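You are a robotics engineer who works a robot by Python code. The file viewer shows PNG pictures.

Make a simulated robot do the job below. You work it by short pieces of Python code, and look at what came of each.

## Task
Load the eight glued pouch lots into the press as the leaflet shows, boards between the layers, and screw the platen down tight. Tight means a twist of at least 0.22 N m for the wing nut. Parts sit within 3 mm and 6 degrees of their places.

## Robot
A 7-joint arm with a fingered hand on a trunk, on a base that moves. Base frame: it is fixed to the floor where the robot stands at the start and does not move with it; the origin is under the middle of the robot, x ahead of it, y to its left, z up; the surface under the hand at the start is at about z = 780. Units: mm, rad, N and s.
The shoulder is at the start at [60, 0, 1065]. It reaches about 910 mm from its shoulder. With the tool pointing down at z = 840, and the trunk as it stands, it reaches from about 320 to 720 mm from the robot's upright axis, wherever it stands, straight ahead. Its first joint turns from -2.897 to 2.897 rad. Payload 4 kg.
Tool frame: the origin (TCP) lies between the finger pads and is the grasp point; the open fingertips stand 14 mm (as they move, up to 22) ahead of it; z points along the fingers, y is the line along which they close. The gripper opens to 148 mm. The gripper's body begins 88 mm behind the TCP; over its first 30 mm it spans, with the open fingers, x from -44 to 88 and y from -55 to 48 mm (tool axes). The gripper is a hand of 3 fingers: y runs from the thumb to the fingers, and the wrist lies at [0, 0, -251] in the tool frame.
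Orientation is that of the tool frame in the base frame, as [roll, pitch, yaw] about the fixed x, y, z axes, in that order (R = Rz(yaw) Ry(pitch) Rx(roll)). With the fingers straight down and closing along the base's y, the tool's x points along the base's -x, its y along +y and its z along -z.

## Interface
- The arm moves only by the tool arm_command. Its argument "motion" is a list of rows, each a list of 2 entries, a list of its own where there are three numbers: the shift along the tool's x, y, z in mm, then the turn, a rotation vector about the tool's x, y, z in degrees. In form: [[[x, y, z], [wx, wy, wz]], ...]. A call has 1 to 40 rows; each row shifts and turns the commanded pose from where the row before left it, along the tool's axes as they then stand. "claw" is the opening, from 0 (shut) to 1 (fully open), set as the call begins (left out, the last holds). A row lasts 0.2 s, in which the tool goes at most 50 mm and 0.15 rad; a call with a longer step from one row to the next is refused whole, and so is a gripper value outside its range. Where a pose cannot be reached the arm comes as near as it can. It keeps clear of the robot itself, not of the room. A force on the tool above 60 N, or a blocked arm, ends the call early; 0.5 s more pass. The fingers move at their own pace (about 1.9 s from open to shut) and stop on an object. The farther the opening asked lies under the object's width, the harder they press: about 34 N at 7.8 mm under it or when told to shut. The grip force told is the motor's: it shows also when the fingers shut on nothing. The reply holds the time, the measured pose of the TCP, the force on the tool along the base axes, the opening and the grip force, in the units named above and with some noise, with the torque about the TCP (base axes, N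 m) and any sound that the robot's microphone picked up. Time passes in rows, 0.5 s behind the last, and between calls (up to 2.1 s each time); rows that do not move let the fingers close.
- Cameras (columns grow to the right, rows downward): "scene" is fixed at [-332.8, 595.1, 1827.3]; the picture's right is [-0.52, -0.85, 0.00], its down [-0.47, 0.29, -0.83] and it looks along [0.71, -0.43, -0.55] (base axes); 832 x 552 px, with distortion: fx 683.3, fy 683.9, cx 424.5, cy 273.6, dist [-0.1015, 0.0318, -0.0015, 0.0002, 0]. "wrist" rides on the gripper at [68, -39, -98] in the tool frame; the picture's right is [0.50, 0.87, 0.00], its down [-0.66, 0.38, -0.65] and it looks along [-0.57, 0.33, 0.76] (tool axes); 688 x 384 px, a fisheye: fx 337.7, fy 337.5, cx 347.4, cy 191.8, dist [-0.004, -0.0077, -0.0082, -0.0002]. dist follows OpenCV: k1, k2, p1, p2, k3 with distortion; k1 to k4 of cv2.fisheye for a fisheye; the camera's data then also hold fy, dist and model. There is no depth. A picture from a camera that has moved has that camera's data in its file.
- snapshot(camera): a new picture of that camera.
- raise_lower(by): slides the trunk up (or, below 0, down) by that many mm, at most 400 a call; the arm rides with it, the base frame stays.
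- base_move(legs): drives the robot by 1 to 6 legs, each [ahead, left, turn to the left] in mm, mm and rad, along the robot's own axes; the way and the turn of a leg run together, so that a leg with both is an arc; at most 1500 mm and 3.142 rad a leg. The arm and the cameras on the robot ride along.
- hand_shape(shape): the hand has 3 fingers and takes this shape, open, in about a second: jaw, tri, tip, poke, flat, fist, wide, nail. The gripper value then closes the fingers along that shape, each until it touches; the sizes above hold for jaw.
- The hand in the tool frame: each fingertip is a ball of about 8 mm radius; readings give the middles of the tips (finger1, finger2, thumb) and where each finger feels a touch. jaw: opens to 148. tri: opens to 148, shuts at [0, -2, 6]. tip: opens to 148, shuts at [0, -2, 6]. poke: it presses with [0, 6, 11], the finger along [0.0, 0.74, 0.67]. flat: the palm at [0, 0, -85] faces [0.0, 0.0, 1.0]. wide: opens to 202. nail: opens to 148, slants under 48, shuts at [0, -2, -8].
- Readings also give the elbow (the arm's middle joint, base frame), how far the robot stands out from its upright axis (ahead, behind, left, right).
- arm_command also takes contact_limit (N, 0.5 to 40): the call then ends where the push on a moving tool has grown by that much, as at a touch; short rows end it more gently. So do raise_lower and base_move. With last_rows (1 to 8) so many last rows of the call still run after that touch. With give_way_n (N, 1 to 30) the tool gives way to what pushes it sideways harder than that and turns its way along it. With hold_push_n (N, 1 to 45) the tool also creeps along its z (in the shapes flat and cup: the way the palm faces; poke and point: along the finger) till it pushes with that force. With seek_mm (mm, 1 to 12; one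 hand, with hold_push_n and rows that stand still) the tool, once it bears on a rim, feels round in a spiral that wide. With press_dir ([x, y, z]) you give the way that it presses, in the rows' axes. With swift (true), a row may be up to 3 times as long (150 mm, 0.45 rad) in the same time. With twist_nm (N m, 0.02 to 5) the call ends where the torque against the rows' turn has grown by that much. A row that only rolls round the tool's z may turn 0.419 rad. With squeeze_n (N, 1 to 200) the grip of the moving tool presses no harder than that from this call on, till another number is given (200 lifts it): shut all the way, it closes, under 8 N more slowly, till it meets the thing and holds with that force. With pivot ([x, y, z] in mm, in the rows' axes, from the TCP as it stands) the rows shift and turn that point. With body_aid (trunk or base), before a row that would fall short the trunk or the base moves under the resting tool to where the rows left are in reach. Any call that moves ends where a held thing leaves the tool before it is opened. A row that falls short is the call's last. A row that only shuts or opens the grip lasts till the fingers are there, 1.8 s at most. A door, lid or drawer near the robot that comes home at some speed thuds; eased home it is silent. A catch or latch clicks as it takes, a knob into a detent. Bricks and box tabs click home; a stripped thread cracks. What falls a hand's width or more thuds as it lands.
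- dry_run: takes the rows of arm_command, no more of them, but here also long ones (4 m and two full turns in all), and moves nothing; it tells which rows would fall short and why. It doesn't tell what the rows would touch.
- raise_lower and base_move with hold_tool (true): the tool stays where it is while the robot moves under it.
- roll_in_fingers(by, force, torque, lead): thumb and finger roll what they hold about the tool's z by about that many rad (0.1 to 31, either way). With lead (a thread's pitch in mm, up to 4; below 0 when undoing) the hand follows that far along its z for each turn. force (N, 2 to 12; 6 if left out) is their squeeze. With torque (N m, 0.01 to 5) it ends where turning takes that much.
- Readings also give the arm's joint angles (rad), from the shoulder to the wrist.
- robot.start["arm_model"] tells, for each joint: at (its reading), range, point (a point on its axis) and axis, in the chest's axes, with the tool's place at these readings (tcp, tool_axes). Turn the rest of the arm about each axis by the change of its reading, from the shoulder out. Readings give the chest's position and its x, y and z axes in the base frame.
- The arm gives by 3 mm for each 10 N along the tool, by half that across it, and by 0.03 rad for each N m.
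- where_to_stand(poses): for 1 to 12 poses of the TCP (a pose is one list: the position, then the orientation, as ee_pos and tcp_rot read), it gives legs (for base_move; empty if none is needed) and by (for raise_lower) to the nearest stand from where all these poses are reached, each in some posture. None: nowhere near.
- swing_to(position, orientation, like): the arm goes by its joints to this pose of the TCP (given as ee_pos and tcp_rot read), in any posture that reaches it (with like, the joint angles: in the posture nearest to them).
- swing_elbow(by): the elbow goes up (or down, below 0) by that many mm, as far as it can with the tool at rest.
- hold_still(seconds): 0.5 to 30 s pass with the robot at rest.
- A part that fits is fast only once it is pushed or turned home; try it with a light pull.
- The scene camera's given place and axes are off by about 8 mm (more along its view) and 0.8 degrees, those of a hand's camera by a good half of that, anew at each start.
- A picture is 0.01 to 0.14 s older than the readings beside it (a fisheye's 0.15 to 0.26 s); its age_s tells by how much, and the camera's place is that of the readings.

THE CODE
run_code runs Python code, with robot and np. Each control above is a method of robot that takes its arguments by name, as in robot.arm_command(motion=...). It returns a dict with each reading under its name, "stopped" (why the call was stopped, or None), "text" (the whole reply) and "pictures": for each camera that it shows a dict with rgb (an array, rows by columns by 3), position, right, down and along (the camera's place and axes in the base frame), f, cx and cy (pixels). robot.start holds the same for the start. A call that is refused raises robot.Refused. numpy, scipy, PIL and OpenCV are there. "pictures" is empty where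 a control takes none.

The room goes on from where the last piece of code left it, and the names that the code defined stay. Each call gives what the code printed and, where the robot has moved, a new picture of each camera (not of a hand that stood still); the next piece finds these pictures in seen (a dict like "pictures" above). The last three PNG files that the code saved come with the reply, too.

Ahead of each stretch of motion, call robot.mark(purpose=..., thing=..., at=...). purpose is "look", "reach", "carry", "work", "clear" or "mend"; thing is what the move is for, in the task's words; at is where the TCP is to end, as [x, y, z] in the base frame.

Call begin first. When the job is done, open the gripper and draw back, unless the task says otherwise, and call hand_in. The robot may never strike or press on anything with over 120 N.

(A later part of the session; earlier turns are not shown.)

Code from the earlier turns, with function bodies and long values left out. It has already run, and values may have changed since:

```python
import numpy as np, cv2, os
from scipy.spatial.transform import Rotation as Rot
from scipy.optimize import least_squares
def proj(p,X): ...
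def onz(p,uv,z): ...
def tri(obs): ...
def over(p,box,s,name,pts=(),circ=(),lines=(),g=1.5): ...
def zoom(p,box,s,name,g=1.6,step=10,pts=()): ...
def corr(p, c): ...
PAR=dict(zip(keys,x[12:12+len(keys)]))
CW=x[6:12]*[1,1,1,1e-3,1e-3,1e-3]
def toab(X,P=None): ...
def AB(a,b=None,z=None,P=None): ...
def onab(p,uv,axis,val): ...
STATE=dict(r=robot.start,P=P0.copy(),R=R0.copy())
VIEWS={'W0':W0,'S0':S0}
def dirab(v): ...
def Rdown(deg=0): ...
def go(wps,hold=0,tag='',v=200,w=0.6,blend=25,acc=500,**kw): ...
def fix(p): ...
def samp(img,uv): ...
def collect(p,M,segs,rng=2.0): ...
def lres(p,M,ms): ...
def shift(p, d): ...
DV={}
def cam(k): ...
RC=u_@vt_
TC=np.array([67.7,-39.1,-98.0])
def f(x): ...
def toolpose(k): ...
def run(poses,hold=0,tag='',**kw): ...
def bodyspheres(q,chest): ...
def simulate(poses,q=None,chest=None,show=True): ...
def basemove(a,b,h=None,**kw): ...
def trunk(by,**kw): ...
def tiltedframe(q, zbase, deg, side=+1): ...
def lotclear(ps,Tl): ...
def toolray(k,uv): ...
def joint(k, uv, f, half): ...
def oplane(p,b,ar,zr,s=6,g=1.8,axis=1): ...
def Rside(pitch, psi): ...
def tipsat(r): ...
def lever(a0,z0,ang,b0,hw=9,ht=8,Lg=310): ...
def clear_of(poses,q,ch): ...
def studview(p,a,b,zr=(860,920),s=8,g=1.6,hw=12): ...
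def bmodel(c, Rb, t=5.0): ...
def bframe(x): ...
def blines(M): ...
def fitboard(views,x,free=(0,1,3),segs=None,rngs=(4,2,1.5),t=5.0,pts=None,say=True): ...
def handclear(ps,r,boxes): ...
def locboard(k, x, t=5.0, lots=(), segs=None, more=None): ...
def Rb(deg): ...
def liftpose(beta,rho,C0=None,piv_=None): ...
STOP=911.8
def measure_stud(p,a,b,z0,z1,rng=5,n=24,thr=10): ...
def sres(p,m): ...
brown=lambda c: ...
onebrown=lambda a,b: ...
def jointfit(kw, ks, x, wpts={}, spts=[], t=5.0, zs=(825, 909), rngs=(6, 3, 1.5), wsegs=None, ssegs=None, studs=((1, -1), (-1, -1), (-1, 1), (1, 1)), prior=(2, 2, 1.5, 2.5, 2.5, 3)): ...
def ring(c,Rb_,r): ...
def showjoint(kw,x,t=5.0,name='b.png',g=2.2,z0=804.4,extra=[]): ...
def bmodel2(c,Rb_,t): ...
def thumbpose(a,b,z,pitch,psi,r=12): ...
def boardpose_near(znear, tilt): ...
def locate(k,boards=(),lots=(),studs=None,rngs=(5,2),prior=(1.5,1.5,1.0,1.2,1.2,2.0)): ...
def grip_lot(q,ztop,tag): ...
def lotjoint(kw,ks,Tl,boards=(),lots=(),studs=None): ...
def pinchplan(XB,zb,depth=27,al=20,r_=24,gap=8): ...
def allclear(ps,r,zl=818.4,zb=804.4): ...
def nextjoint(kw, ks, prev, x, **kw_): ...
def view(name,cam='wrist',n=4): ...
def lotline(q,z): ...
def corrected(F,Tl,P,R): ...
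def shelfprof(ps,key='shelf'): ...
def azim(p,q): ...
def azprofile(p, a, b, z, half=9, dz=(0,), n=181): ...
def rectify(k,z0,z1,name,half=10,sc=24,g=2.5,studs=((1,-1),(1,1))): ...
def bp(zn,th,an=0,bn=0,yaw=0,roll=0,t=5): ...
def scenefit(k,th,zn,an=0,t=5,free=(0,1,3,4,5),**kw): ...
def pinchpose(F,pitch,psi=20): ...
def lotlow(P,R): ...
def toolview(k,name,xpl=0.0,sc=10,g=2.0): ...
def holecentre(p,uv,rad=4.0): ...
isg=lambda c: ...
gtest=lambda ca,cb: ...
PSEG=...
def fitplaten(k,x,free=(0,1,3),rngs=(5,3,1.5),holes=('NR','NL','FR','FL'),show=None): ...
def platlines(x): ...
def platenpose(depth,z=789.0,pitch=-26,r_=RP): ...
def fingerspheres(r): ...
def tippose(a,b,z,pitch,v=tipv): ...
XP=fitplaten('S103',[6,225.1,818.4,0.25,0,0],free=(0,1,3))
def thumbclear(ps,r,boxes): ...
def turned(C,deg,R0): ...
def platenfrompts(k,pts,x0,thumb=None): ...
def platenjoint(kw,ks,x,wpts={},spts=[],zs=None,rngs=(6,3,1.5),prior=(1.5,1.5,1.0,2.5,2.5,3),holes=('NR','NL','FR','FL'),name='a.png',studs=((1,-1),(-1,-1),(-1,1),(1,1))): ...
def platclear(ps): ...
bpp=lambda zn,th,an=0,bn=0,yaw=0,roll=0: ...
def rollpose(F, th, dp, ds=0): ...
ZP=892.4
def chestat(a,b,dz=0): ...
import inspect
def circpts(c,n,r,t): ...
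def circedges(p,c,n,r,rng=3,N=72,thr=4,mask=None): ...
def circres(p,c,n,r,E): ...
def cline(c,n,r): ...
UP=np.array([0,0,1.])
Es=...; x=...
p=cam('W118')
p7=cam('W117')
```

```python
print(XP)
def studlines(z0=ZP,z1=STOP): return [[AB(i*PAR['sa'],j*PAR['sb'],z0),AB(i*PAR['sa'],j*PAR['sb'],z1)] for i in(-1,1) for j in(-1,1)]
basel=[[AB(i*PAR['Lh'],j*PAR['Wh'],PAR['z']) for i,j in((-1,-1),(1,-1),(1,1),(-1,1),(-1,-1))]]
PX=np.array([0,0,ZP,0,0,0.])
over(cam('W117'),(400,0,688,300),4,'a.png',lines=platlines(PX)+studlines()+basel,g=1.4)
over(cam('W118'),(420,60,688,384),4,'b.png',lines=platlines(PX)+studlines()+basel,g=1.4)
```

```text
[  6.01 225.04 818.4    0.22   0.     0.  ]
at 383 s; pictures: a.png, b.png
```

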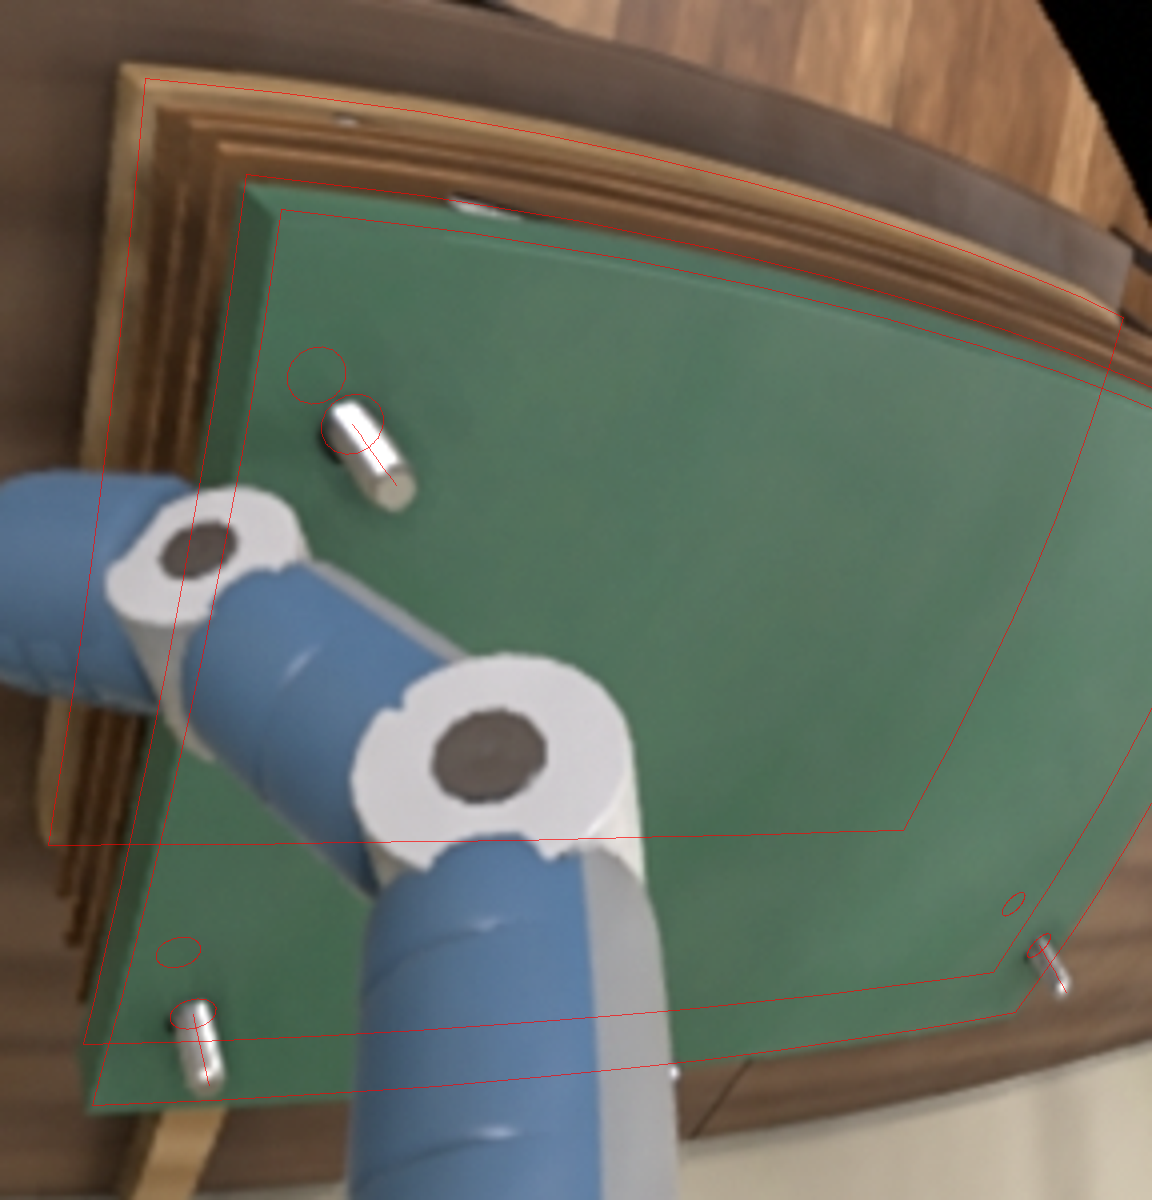

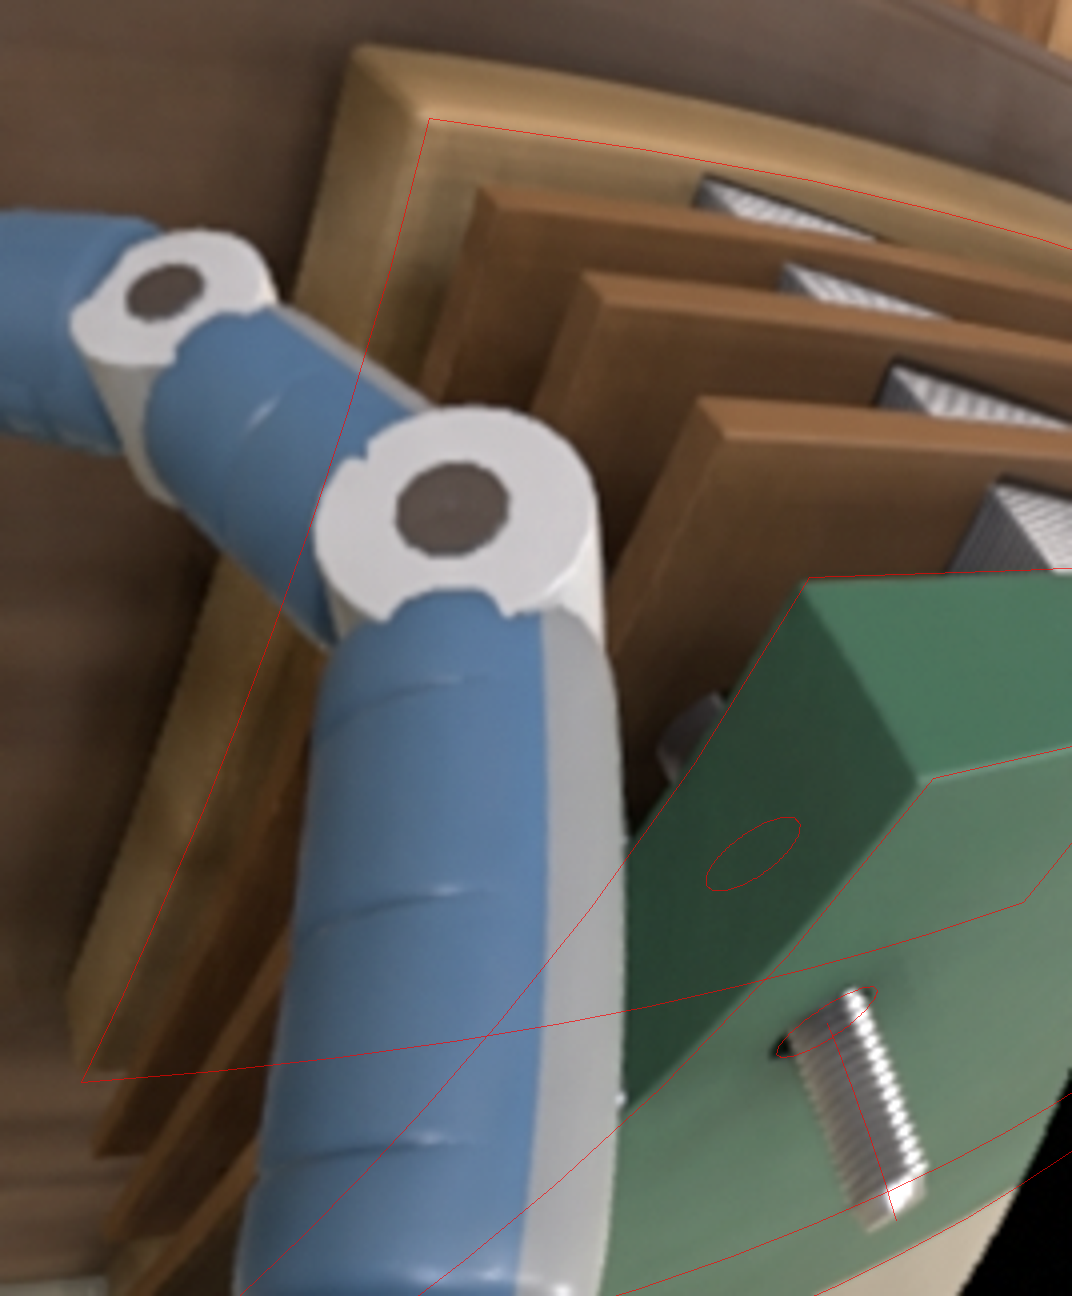

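```python
isg=lambda c:(c[:,1]>1.2*c[:,0])&(c[:,1]>1.08*c[:,2])
def platsegs(p):
    o=toab(p['position']); vis={'N':o[1]<-105,'F':o[1]>105,'R':o[0]<-166,'L':o[0]>166}; S=[]
    for s,(c1,c2) in dict(N=('NR','NL'),F=('FR','FL'),R=('NR','FR'),L=('NL','FL')).items():
        if vis[s]: S.append(('u'+c1,'u'+c2,'edge',lambda a,b:isg(a)^isg(b))); S.append(('c'+c1,'c'+c2,'edge',lambda a,b:isg(a)&isg(b)))
        else: S.append(('c'+c1,'c'+c2,'edge',lambda a,b:isg(a)^isg(b)))
    return S
def locplat(k,rngs=(5,2),prior=(1.5,1.5,1.0,1.5,1.5,2.0),skip=(),show=True):
    DV.setdefault(k,np.zeros(6)); p0=fix(VIEWS[k]); M=bmodel(*bframe(PX),18)
    for rng in rngs:
        p=cam(k); ms=collect(p,M,platsegs(p),rng=rng)
        mT=np.concatenate([np.zeros((0,7))]+[measure_stud(p,i*PAR['sa'],j*PAR['sb'],ZP+3,STOP-4,rng=rng,n=8) for i in(-1,1) for j in(-1,1) if (i,j) not in skip])
        f=lambda d:np.concatenate([lres(shift(p0,d),M,ms)/0.4,sres(shift(p0,d),mT)/0.6,d/prior])
        sol=least_squares(f,DV[k],loss='soft_l1' if rng==rngs[0] else 'cauchy'); DV[k]=sol.x
    p=cam(k); P,R=toolpose(k)
    if show: print(k,[(m[0],m[1],len(m[2]),np.median(lres(p,M,[m])).round(2)) for m in ms],len(mT),np.median(abs(sres(p,mT))) if len(mT) else '','D',DV[k],'tool',toab(P),'vs cmd',toab(P)-toab(VIEWS[k]['cmdP']),np.degrees(Rot.from_matrix(R@VIEWS[k]['cmdR'].T).as_rotvec()))
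    return P,R
locplat('W117'); locplat('W118')
def discsil(p,c,n,r,t,th=2.0,hole=False):
    # silhouette of a disc whose top middle is c: near half on the lower rim (hole: far half)
    X=circpts(c,n,r,t); near=((X-c)@(p['position']-c)>0); n=np.array(n)/np.linalg.norm(n)
    return X-th*n*(near^hole)[:,None]
def fitdisc(ks,c,r=12.,n=UP,free='c',rngs=(4,2,1.5),mask=None,th=2.0):
    x=np.r_[c,r,0,0]; idx=[0,1,2]+([3] if 'r' in free else [])+([4,5] if 'n' in free else [])
    if 'xy' in free: idx=[0,1]
    nn=lambda x:np.array(n)+np.array([x[4],x[5],0])
    for rng in rngs:
        Es={}
        for k in ks:
            p=cam(k); t=np.linspace(0,2*np.pi,90,endpoint=False); uv=proj(p,discsil(p,x[:3],nn(x),x[3],t,th)); T=proj(p,circpts(x[:3],nn(x),x[3],t+0.01))-proj(p,circpts(x[:3],nn(x),x[3],t)); T/=np.linalg.norm(T,axis=1,keepdims=True); Nn=np.c_[-T[:,1],T[:,0]]
            s=np.arange(-rng,rng+0.01,0.1); out=[]
            for i in range(len(t)):
                if mask is not None and not mask(uv[i]): continue
                f=lambda o:np.mean([samp(p['rgb'],(uv[i]+(s[:,None]+o)*Nn[i]+kk*T[i])[None])[0] for kk in(-0.7,0,0.7)],0)
                g=np.linalg.norm(f(0.5)-f(-0.5),axis=1); j=g.argmax()
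                if g[j]>4 and 0<j<len(s)-1: out.append((t[i],*(uv[i]+s[j]*Nn[i]),*Nn[i]))
            Es[k]=np.array(out)
        def res(y):
            xx=x.copy(); xx[idx]=y
            return np.concatenate([((proj(cam(k),discsil(cam(k),xx[:3],nn(xx),xx[3],E[:,0],th))-E[:,1:3])*E[:,3:5]).sum(1) for k,E in Es.items()])
        sol=least_squares(res,x[idx],loss='cauchy',f_scale=0.4,x_scale='jac'); x[idx]=sol.x
    print('disc',toab(x[:3]),'r',round(x[3],2),'tilt',np.degrees(x[4:6]),'res',np.median(abs(sol.fun)).round(2),len(sol.fun))
    return x[:3],x[3],nn(x)/np.linalg.norm(nn(x))
c,r_,_=fitdisc(['W117','W118'],AB(-239.7,-64,794),12.2,free='cr')
for r_ in(12,12.25,12.5): fitdisc(['W118'],c,r_)
p=cam('W118'); p7=cam('W117')
for nm,u7,u8 in[('strip near corner',(363.7,28.2),(389.3,90.6)),('strip far corner',(362.8,80.6),(383.8,177.2)),('rail near top',(357.6,50),(377.6,134.2)),('rail far top',(357.8,65),(376,157.6))]:
    X,e=tri([(p7,u7),(p,u8)]); print(nm,toab(X),e)
A=toab(onz(p,(350,87),780)[0]); print('strip foot',A,'top',onab(p,(350,90.6),1,A[1])); zt=onab(p,(350,90.6),1,A[1])[2]
print('strip far',toab(onz(p,(310,177.3),zt)[0])); B=toab(onz(p,(310,126.2),zt)[0]); zr=onab(p,(310,134.2),1,B[1]); print('rail foot',B,zr,'rail far',toab(onz(p,(310,157.6),zr[2])[0]))
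```

```text
W117 [('uNR', 'uNL', 56, np.float64(-0.01)), ('cFR', 'cFL', 38, np.float64(-0.04)), ('uNR', 'uFR', 26, np.float64(-0.18)), ('cNR', 'cFR', 29, np.float64(0.06))] 24 1.3860680826279745 D [-1.17  0.87 -1.7   1.83  0.23  0.2 ] tool [-230.49  -76.24  972.91] vs cmd [ 1.51 -1.24 -2.09] [ 0.    0.22 -0.2 ]
W118 [('uNR', 'uNL', 4, np.float64(-0.28)), ('cFR', 'cFL', 3, np.float64(0.1)), ('uNR', 'uFR', 6, np.float64(-0.37)), ('cNR', 'cFR', 14, np.float64(0.0))] 8 1.4263697686080399 D [-1.25 -1.56 -0.04 12.46  0.49 -0.46] tool [-238.87  -73.38  828.18] vs cmd [ 0.13 -3.38 -1.82] [ 0.57  0.38 -0.31]
disc [-239.22  -64.19  791.59] r 12.17 tilt [0. 0.] res 0.35 166
disc [-239.4   -65.69  793.83] r 12.0 tilt [0. 0.] res 0.23 86
disc [-239.42  -64.    791.25] r 12.25 tilt [0. 0.] res 0.19 83
disc [-239.48  -62.25  788.58] r 12.5 tilt [0. 0.] res 0.24 86
strip near corner [-218.47  -88.16  777.34] [0.1, 0.1]
strip far corner [-219.06  -40.15  782.94] [0.2, 0.2]
rail near top [-224.13  -71.62  790.33] [0.4, 0.4]
rail far top [-224.06  -57.32  788.92] [0.6, 0.6]
strip foot [-237.15  -91.03  780.  ] top [-237.17  -91.03  784.21]
strip far [-258.88  -41.4   784.21]
rail foot [-256.48  -72.7   784.21] [-255.77  -72.7   791.74] rail far [-256.77  -59.49  791.74]
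at 383 s; pictures: none, as the robot has not moved
```

```python
DV['W118']=np.zeros(6)
c,_,_=fitdisc(['W118'],c,12.)
P,R=toolpose('W118'); ct=(c-P)@R; print('washer in tool',ct,'ab rel',toab(c)-toab(P))
tgt=toab(STATE['P'])+(toab(c)-toab(P))+[0.7,-5.2,6.6]; print(tgt)
r=go([(AB(tgt[0],tgt[1],tgt[2]+12),Rdown(60)),(AB(*tgt),Rdown(60))],v=60,hold=3,contact_limit=3,tag='down')
view('W119'); p=cam('W119'); zoom(p,(250,100,450,280),6,'a.png',g=1.3)
```

```text
disc [-239.83  -64.37  793.53] r 12.0 tilt [0. 0.] res 0.26 87
washer in tool [-7.29  3.16 34.41] ab rel [ -0.98   7.66 -34.46]
[-239.28  -67.54  802.14]
down t 384.8 stop None | abz [-237.79  -68.38  802.3 ] err [-1.21  1.21  0.16] [-0.1  0.2 -0.2] | F [-0.1, -0.5, 0.8] T [0.02, -0.01, 0.02] | w 43.8 0.1
    tips [[26.2, 15.5, 6.2], [-26.0, 14.3, 6.7], [-0.1, -29.6, 6.2]] ['mean force: [0.34, -0.09, 0.02]']
at 385 s; pictures: scene, wrist, a.png
```

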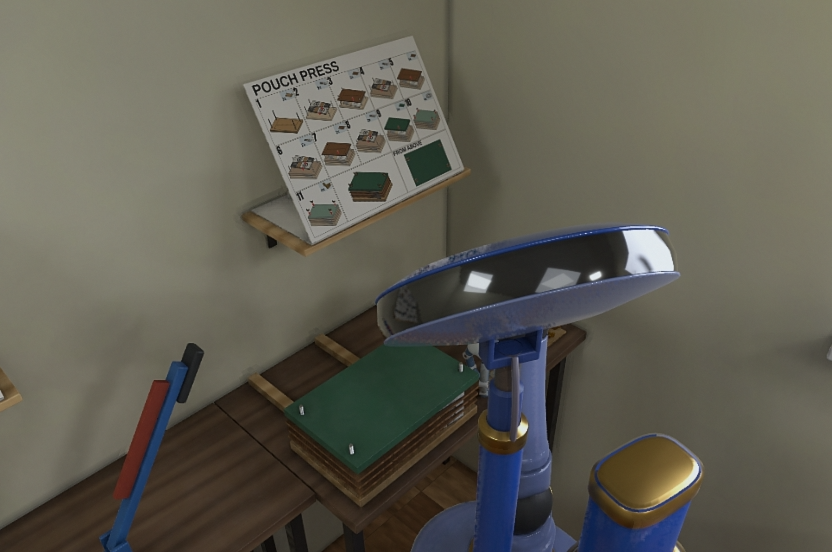

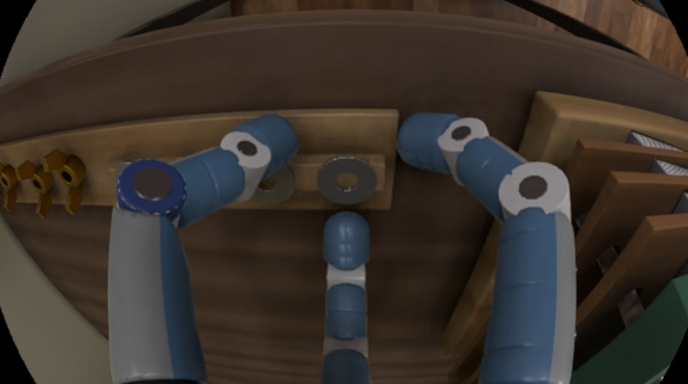

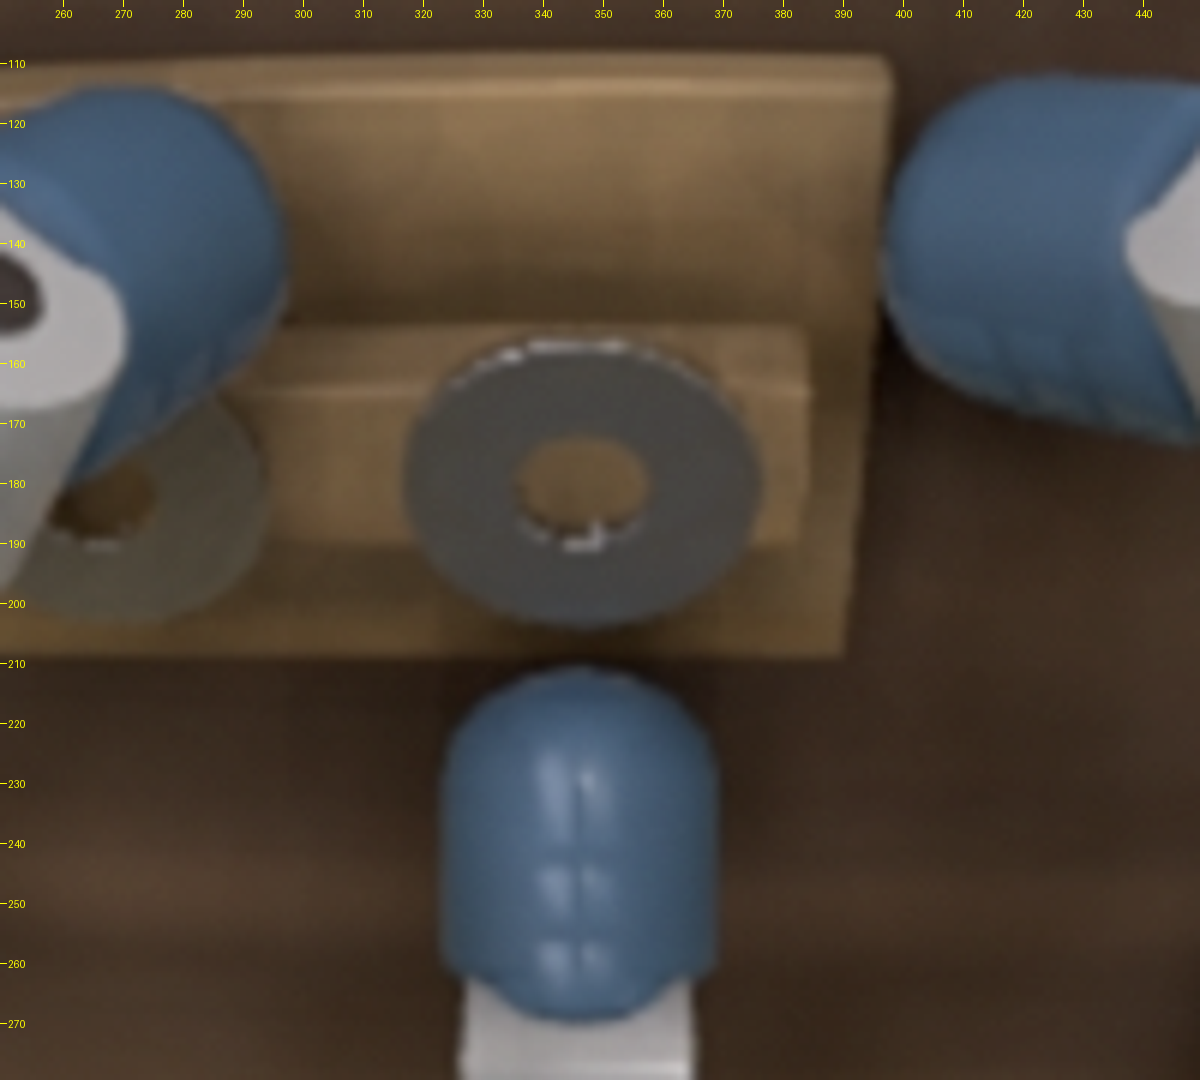

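```python
c,_,_=fitdisc(['W119'],c,12.)
P,R=toolpose('W119'); print('washer in tool',(c-P)@R,'ab rel',toab(c)-toab(P),toab(P))
p=cam('W119'); tips=P+np.array(STATE['r']['fingertips'])@R.T
over(p,(230,100,470,280),6,'a.png',circ=[(t,8) for t in tips],lines=[cline(c,UP,12),cline(c,UP,4.5)],g=1.5)
```

```text
disc [-239.13  -61.58  791.76] r 12.0 tilt [0. 0.] res 0.32 85
washer in tool [-6.89  3.74  9.47] ab rel [-0.24  7.8  -9.5 ] [-238.9   -69.38  801.25]
at 385 s; pictures: a.png
```

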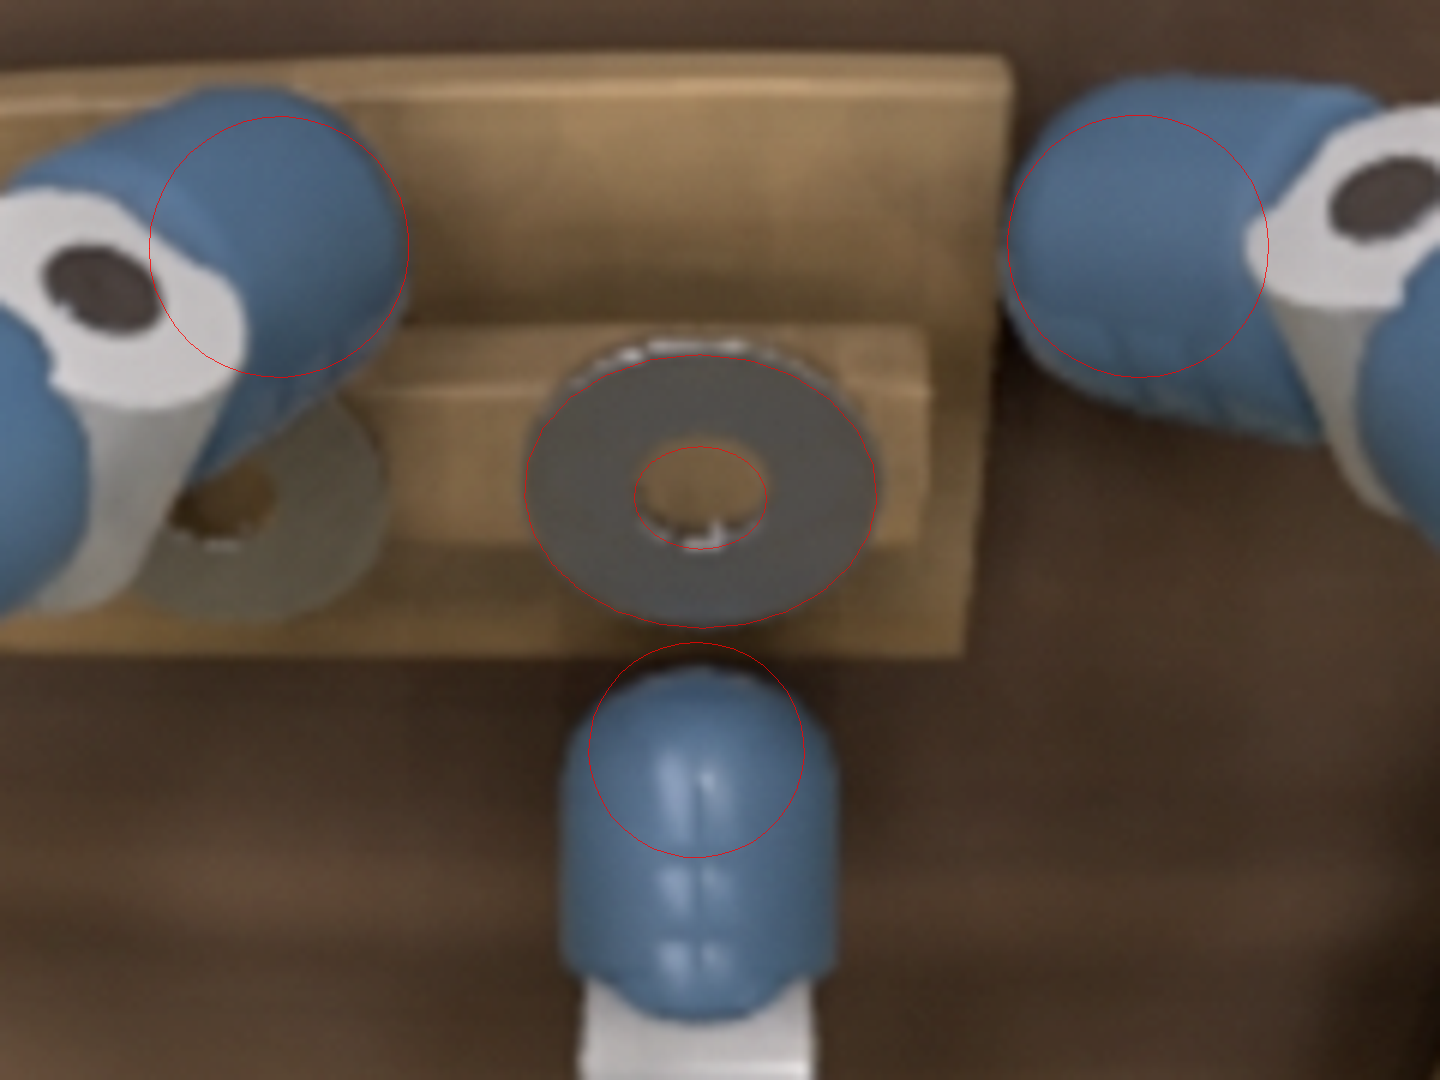

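```python
robot.mark(purpose='reach',thing='first washer',at=[float(v) for v in STATE['P']-[0,0,2]])
r=run([(STATE['P']+dirab([0,0.5,-2.2]),STATE['R'])],hold=1,contact_limit=2.5,tag='sink')
if not r['stopped']:
    r=run([],hold=5,claw=0.0,squeeze_n=6,tag='close')
view('W120'); p=cam('W120'); zoom(p,(250,100,450,280),6,'a.png',g=1.3); print(r['text'])
```

```text
sink t 386.1 stop stopped in row 2: the force on the tool changed by as much as was asked; the commanded pose now lies on the row's line, as far along as the tool got | abz [-238.12  -66.81  798.6 ] err [-0.09  1.18 -1.34] [-0.1  0.2 -0.2] | F [0.0, 0.5, 1.1] T [-0.01, 0.02, 0.0] | w 44.6 0.1
    tips [[26.2, 15.5, 6.2], [-26.0, 14.3, 6.7], [-0.1, -29.6, 6.2]] ['touch: [-, -, [-1.3, -31.7, 14.7]]', "stopped in row 2: the force on the tool changed by as much as was asked; the commanded pose now lies on the row's line, as far along as the tool got"]
clock: 386.1
ee_pos: [547.7, -85.6, 798.6]
tcp_rot: [-3.139, -0.003, 2.884]
wrist_force: [0.0, 0.5, 1.1]
wrist_torque: [-0.01, 0.02, 0.0]
width: 44.6
gripper_force: 0.1
shape: jaw
fingertips: [[26.2, 15.5, 6.2], [-26.0, 14.3, 6.7], [-0.1, -29.6, 6.2]]
touch: [-, -, [-1.3, -31.7, 14.7]]
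joint angles: [0.246, 0.138, -0.253, 2.021, 0.037, 0.988, -1.822]
elbow: [297.6, 54.5, 1201.6]
joints allow a turn about the tool's z of: [4.887, -1.222]
trunk travel left (down, up): [-305.0, 285.0]
robot x, y, heading: [157.8, 85.7, 0.007]
stands out: [457.0, 318.0, 326.0, 322.0]
chest position: [157.8, 83.9, 870.0]
chest axes: [[1.0, 0.0072, 0.0], [-0.0072, 1.0, -0.0001], [0.0, 0.0001, 1.0]]
stopped in row 2: the force on the tool changed by as much as was asked; the commanded pose now lies on the row's line, as far along as the tool got
at 386 s; pictures: scene, wrist, a.png
```

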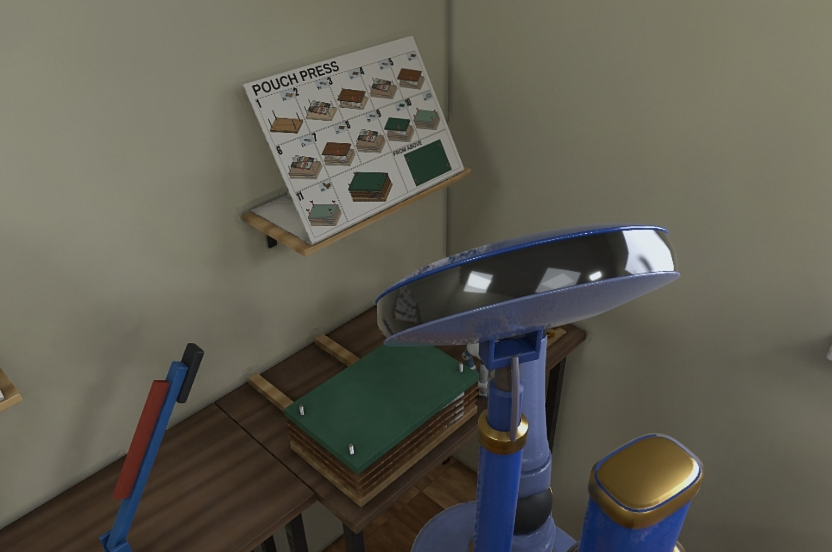

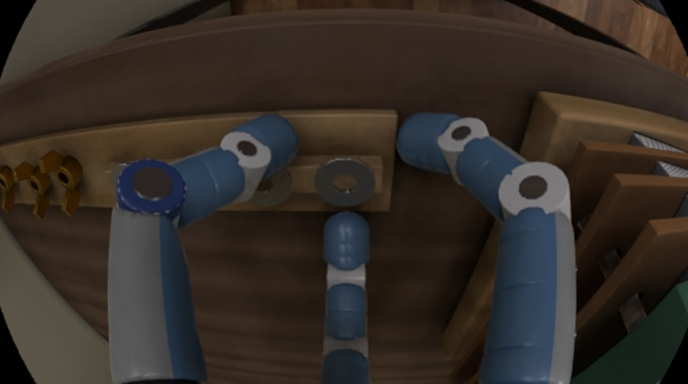

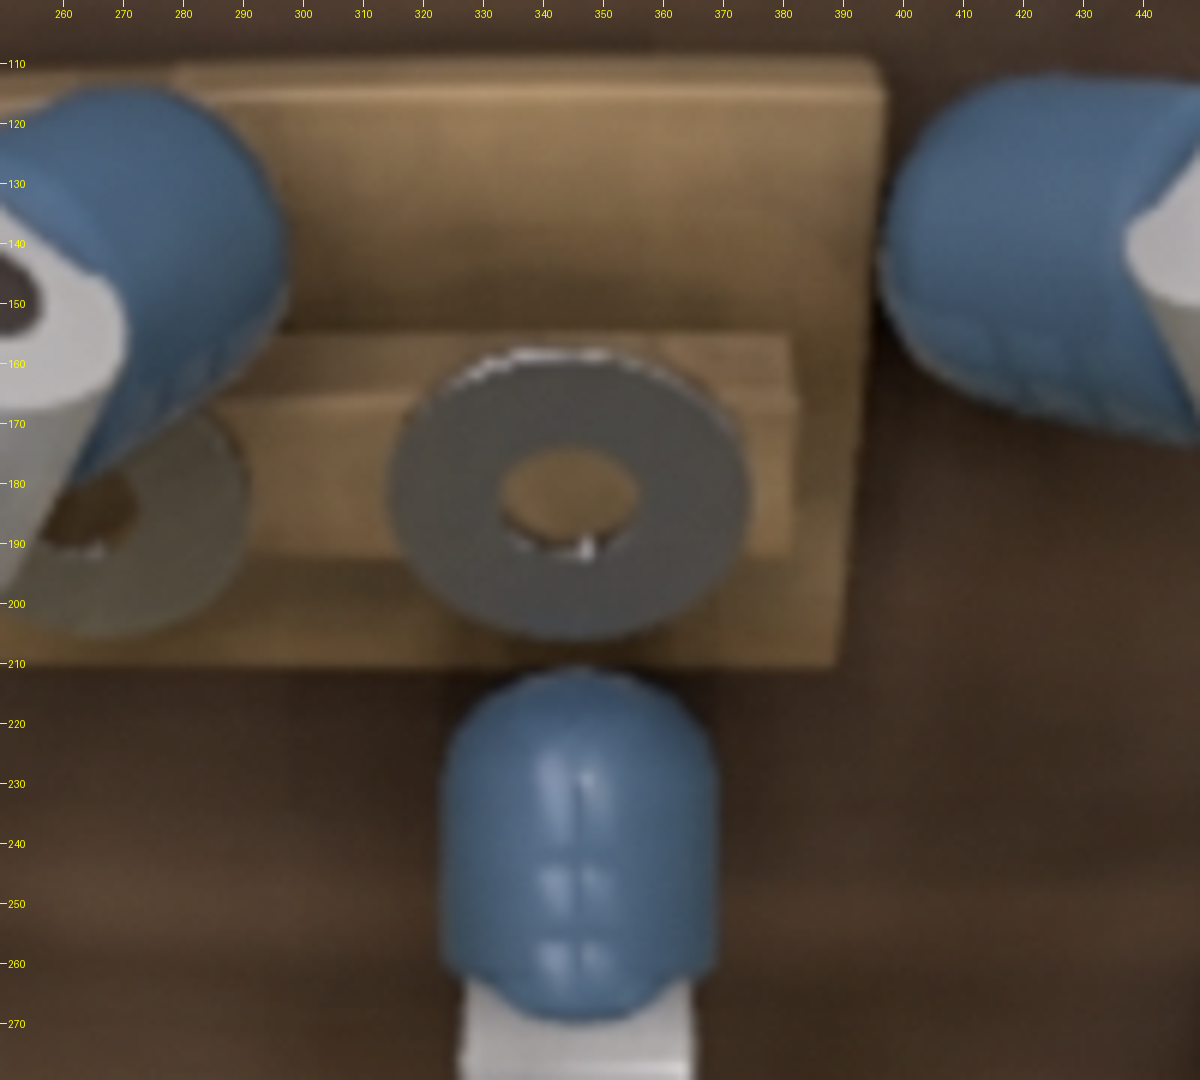

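```python
r=run([(STATE['P']+[0,0,1.3],STATE['R'])],hold=6,claw=0.0,squeeze_n=6,tag='close')
view('W121'); p=cam('W121'); zoom(p,(250,100,450,280),6,'a.png',g=1.3); print(r['text'])
```

```text
close t 388.0 stop None | abz [-238.49  -68.47  802.2 ] err [-1.5 -0.8  2.3] [-0.15  0.1  -0.23] | F [-5.9, -4.0, 1.8] T [-0.01, 0.05, -0.05] | w 22.2 5.9
    tips [[14.9, 9.5, 4.9], [-21.1, 11.5, 5.1], [-0.1, -15.7, 8.0]] ['mean force: [-2.29, -1.86, 1.03]', 'touch: [[10.5, 12.2, 8.2], -, [-4.5, -13.0, 8.2]]']
clock: 388.0
ee_pos: [546.2, -86.4, 802.2]
tcp_rot: [-3.136, -0.004, 2.88]
wrist_force: [-5.9, -4.0, 1.8]
mean force: [-2.29, -1.86, 1.03]
wrist_torque: [-0.01, 0.05, -0.05]
width: 22.2
gripper_force: 5.9
shape: jaw
fingertips: [[14.9, 9.5, 4.9], [-21.1, 11.5, 5.1], [-0.1, -15.7, 8.0]]
touch: [[10.5, 12.2, 8.2], -, [-4.5, -13.0, 8.2]]
joint angles: [0.246, 0.136, -0.255, 2.021, 0.031, 0.995, -1.82]
elbow: [294.2, 56.5, 1195.9]
joints allow a turn about the tool's z of: [4.887, -1.222]
trunk travel left (down, up): [-305.0, 285.0]
robot x, y, heading: [157.7, 85.6, 0.007]
stands out: [453.0, 318.0, 327.0, 322.0]
chest position: [156.3, 83.5, 869.5]
chest axes: [[1.0, 0.007, 0.0004], [-0.007, 1.0, 0.0002], [-0.0004, -0.0002, 1.0]]
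at 388 s; pictures: scene, wrist, a.png
```

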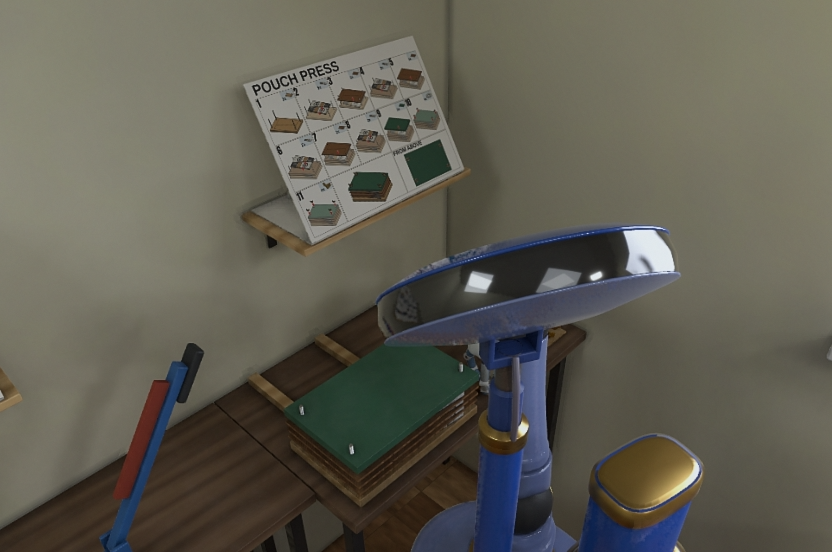

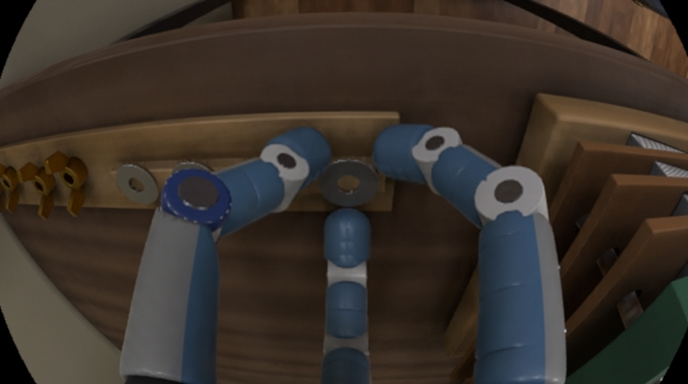

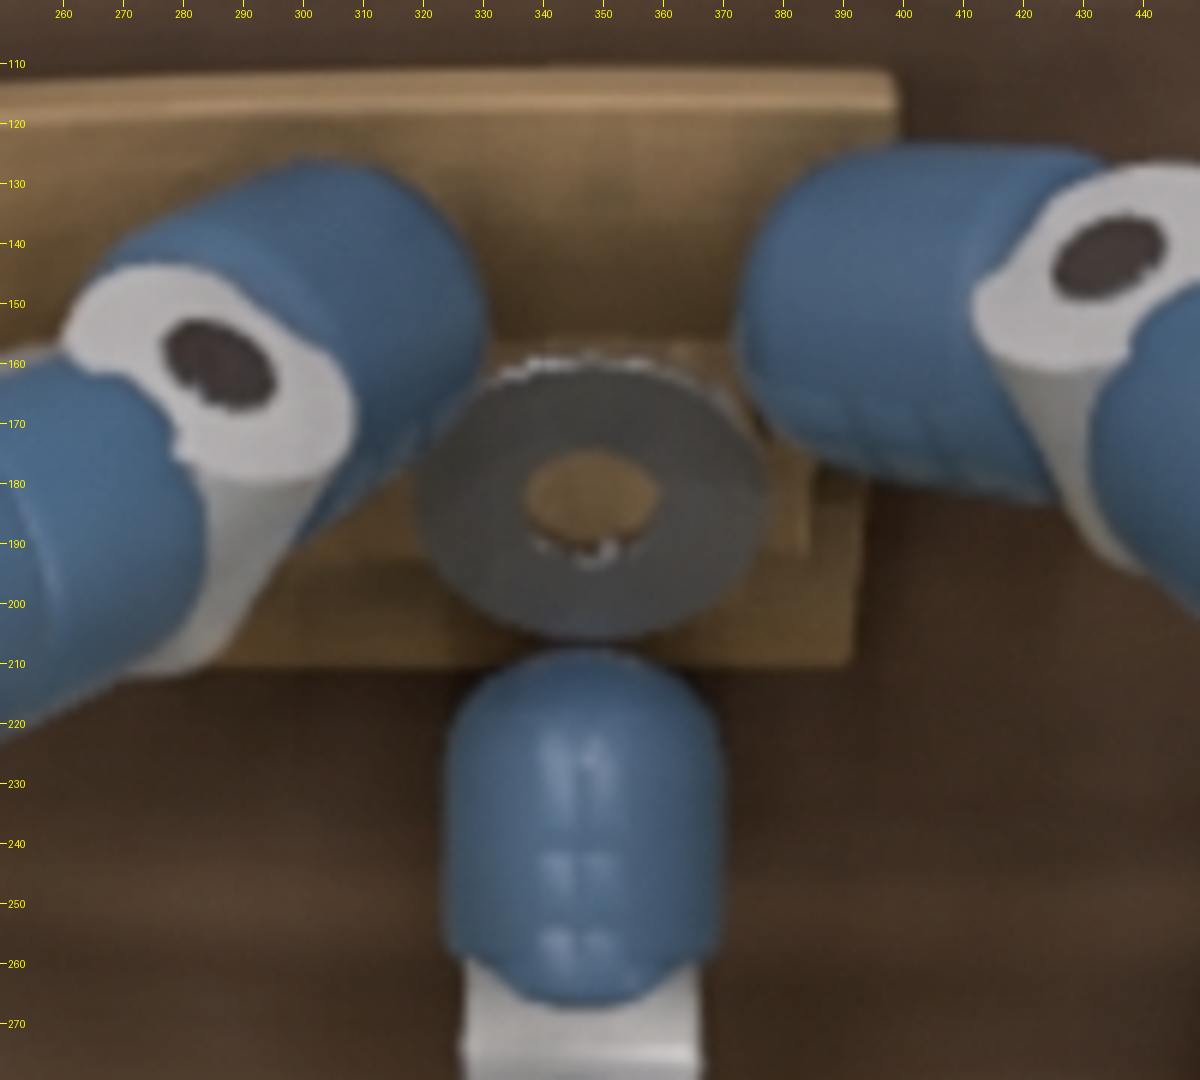

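```python
def wmask(p,c):
    return None
for k in('W119','W120','W121'):
    P,R=toolpose(k); p=cam(k)
    c,_,_=fitdisc([k],P+R@np.array([-5,3,7]),12.,th=1.2)
    print(k,'washer in tool',(c-P)@R,'ab rel',toab(c)-toab(P),'tool',toab(P))
tips=P+np.array(STATE['r']['fingertips'])@R.T
over(p,(270,110,430,250),9,'a.png',circ=[(t,8) for t in tips],lines=[cline(c,UP,12),cline(c,UP,4.5)],pts=[P+R@np.array(t) for t in([10.5,12.2,8.2],[-4.5,-13,8.2])],g=1.8)
```

```text
disc [-239.11  -59.95  790.1 ] r 12.0 tilt [0. 0.] res 0.26 79
W119 washer in tool [-8.29  4.58 11.13] ab rel [ -0.21   9.43 -11.16] tool [-238.9   -69.38  801.25]
disc [-240.36  -61.81  793.64] r 12.0 tilt [0. 0.] res 0.19 79
W120 washer in tool [-4.96  1.8   5.41] ab rel [-0.96  5.17 -5.43] tool [-239.4   -66.98  799.07]
disc [-239.42  -62.13  793.11] r 12.0 tilt [0. 0.] res 0.23 69
W121 washer in tool [-6.31  4.23  8.03] ab rel [ 0.43  7.51 -8.1 ] tool [-239.85  -69.65  801.21]
at 388 s; pictures: a.png
```

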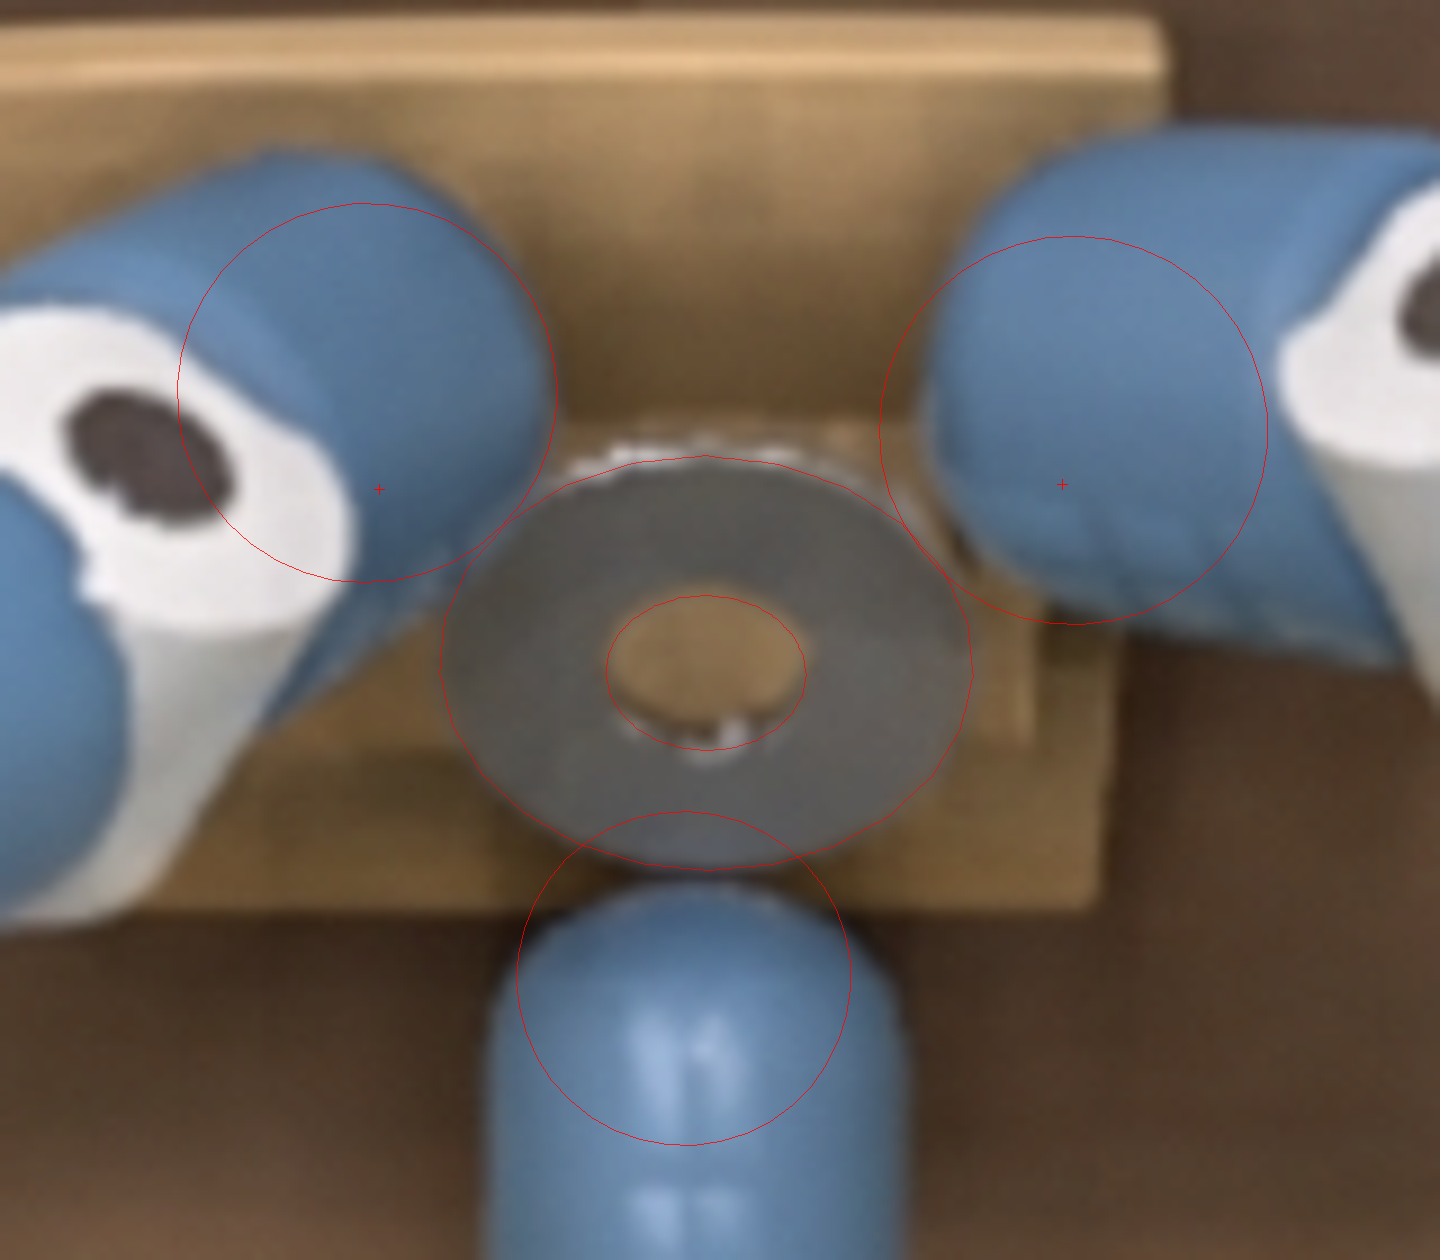

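```python
r=run([(STATE['P']+dirab([0,-1.5,-0.7]),STATE['R']),(STATE['P']+dirab([0,-3.5,-1.4]),STATE['R'])],hold=3,tag='shift')
view('W122'); p=cam('W122'); zoom(p,(270,110,430,250),8,'a.png',g=1.8)
```

```text
shift t 389.1 stop None | abz [-237.55  -70.39  801.1 ] err [-0.23  0.53  2.6 ] [-0.06  0.01 -0.11] | F [-1.6, -2.8, 2.9] T [0.0, 0.02, -0.04] | w 19.7 5.5
    tips [[13.2, 6.8, 4.5], [-19.7, 10.9, 4.6], [0.2, -11.9, 6.1]] ['mean force: [-2.23, -1.7, 2.71]', 'touch: [[6.8, 7.2, 5.3], [-14.9, 8.5, 5.8], [-1.6, -7.4, 7.1]]']
at 389 s; pictures: scene, wrist, a.png
```

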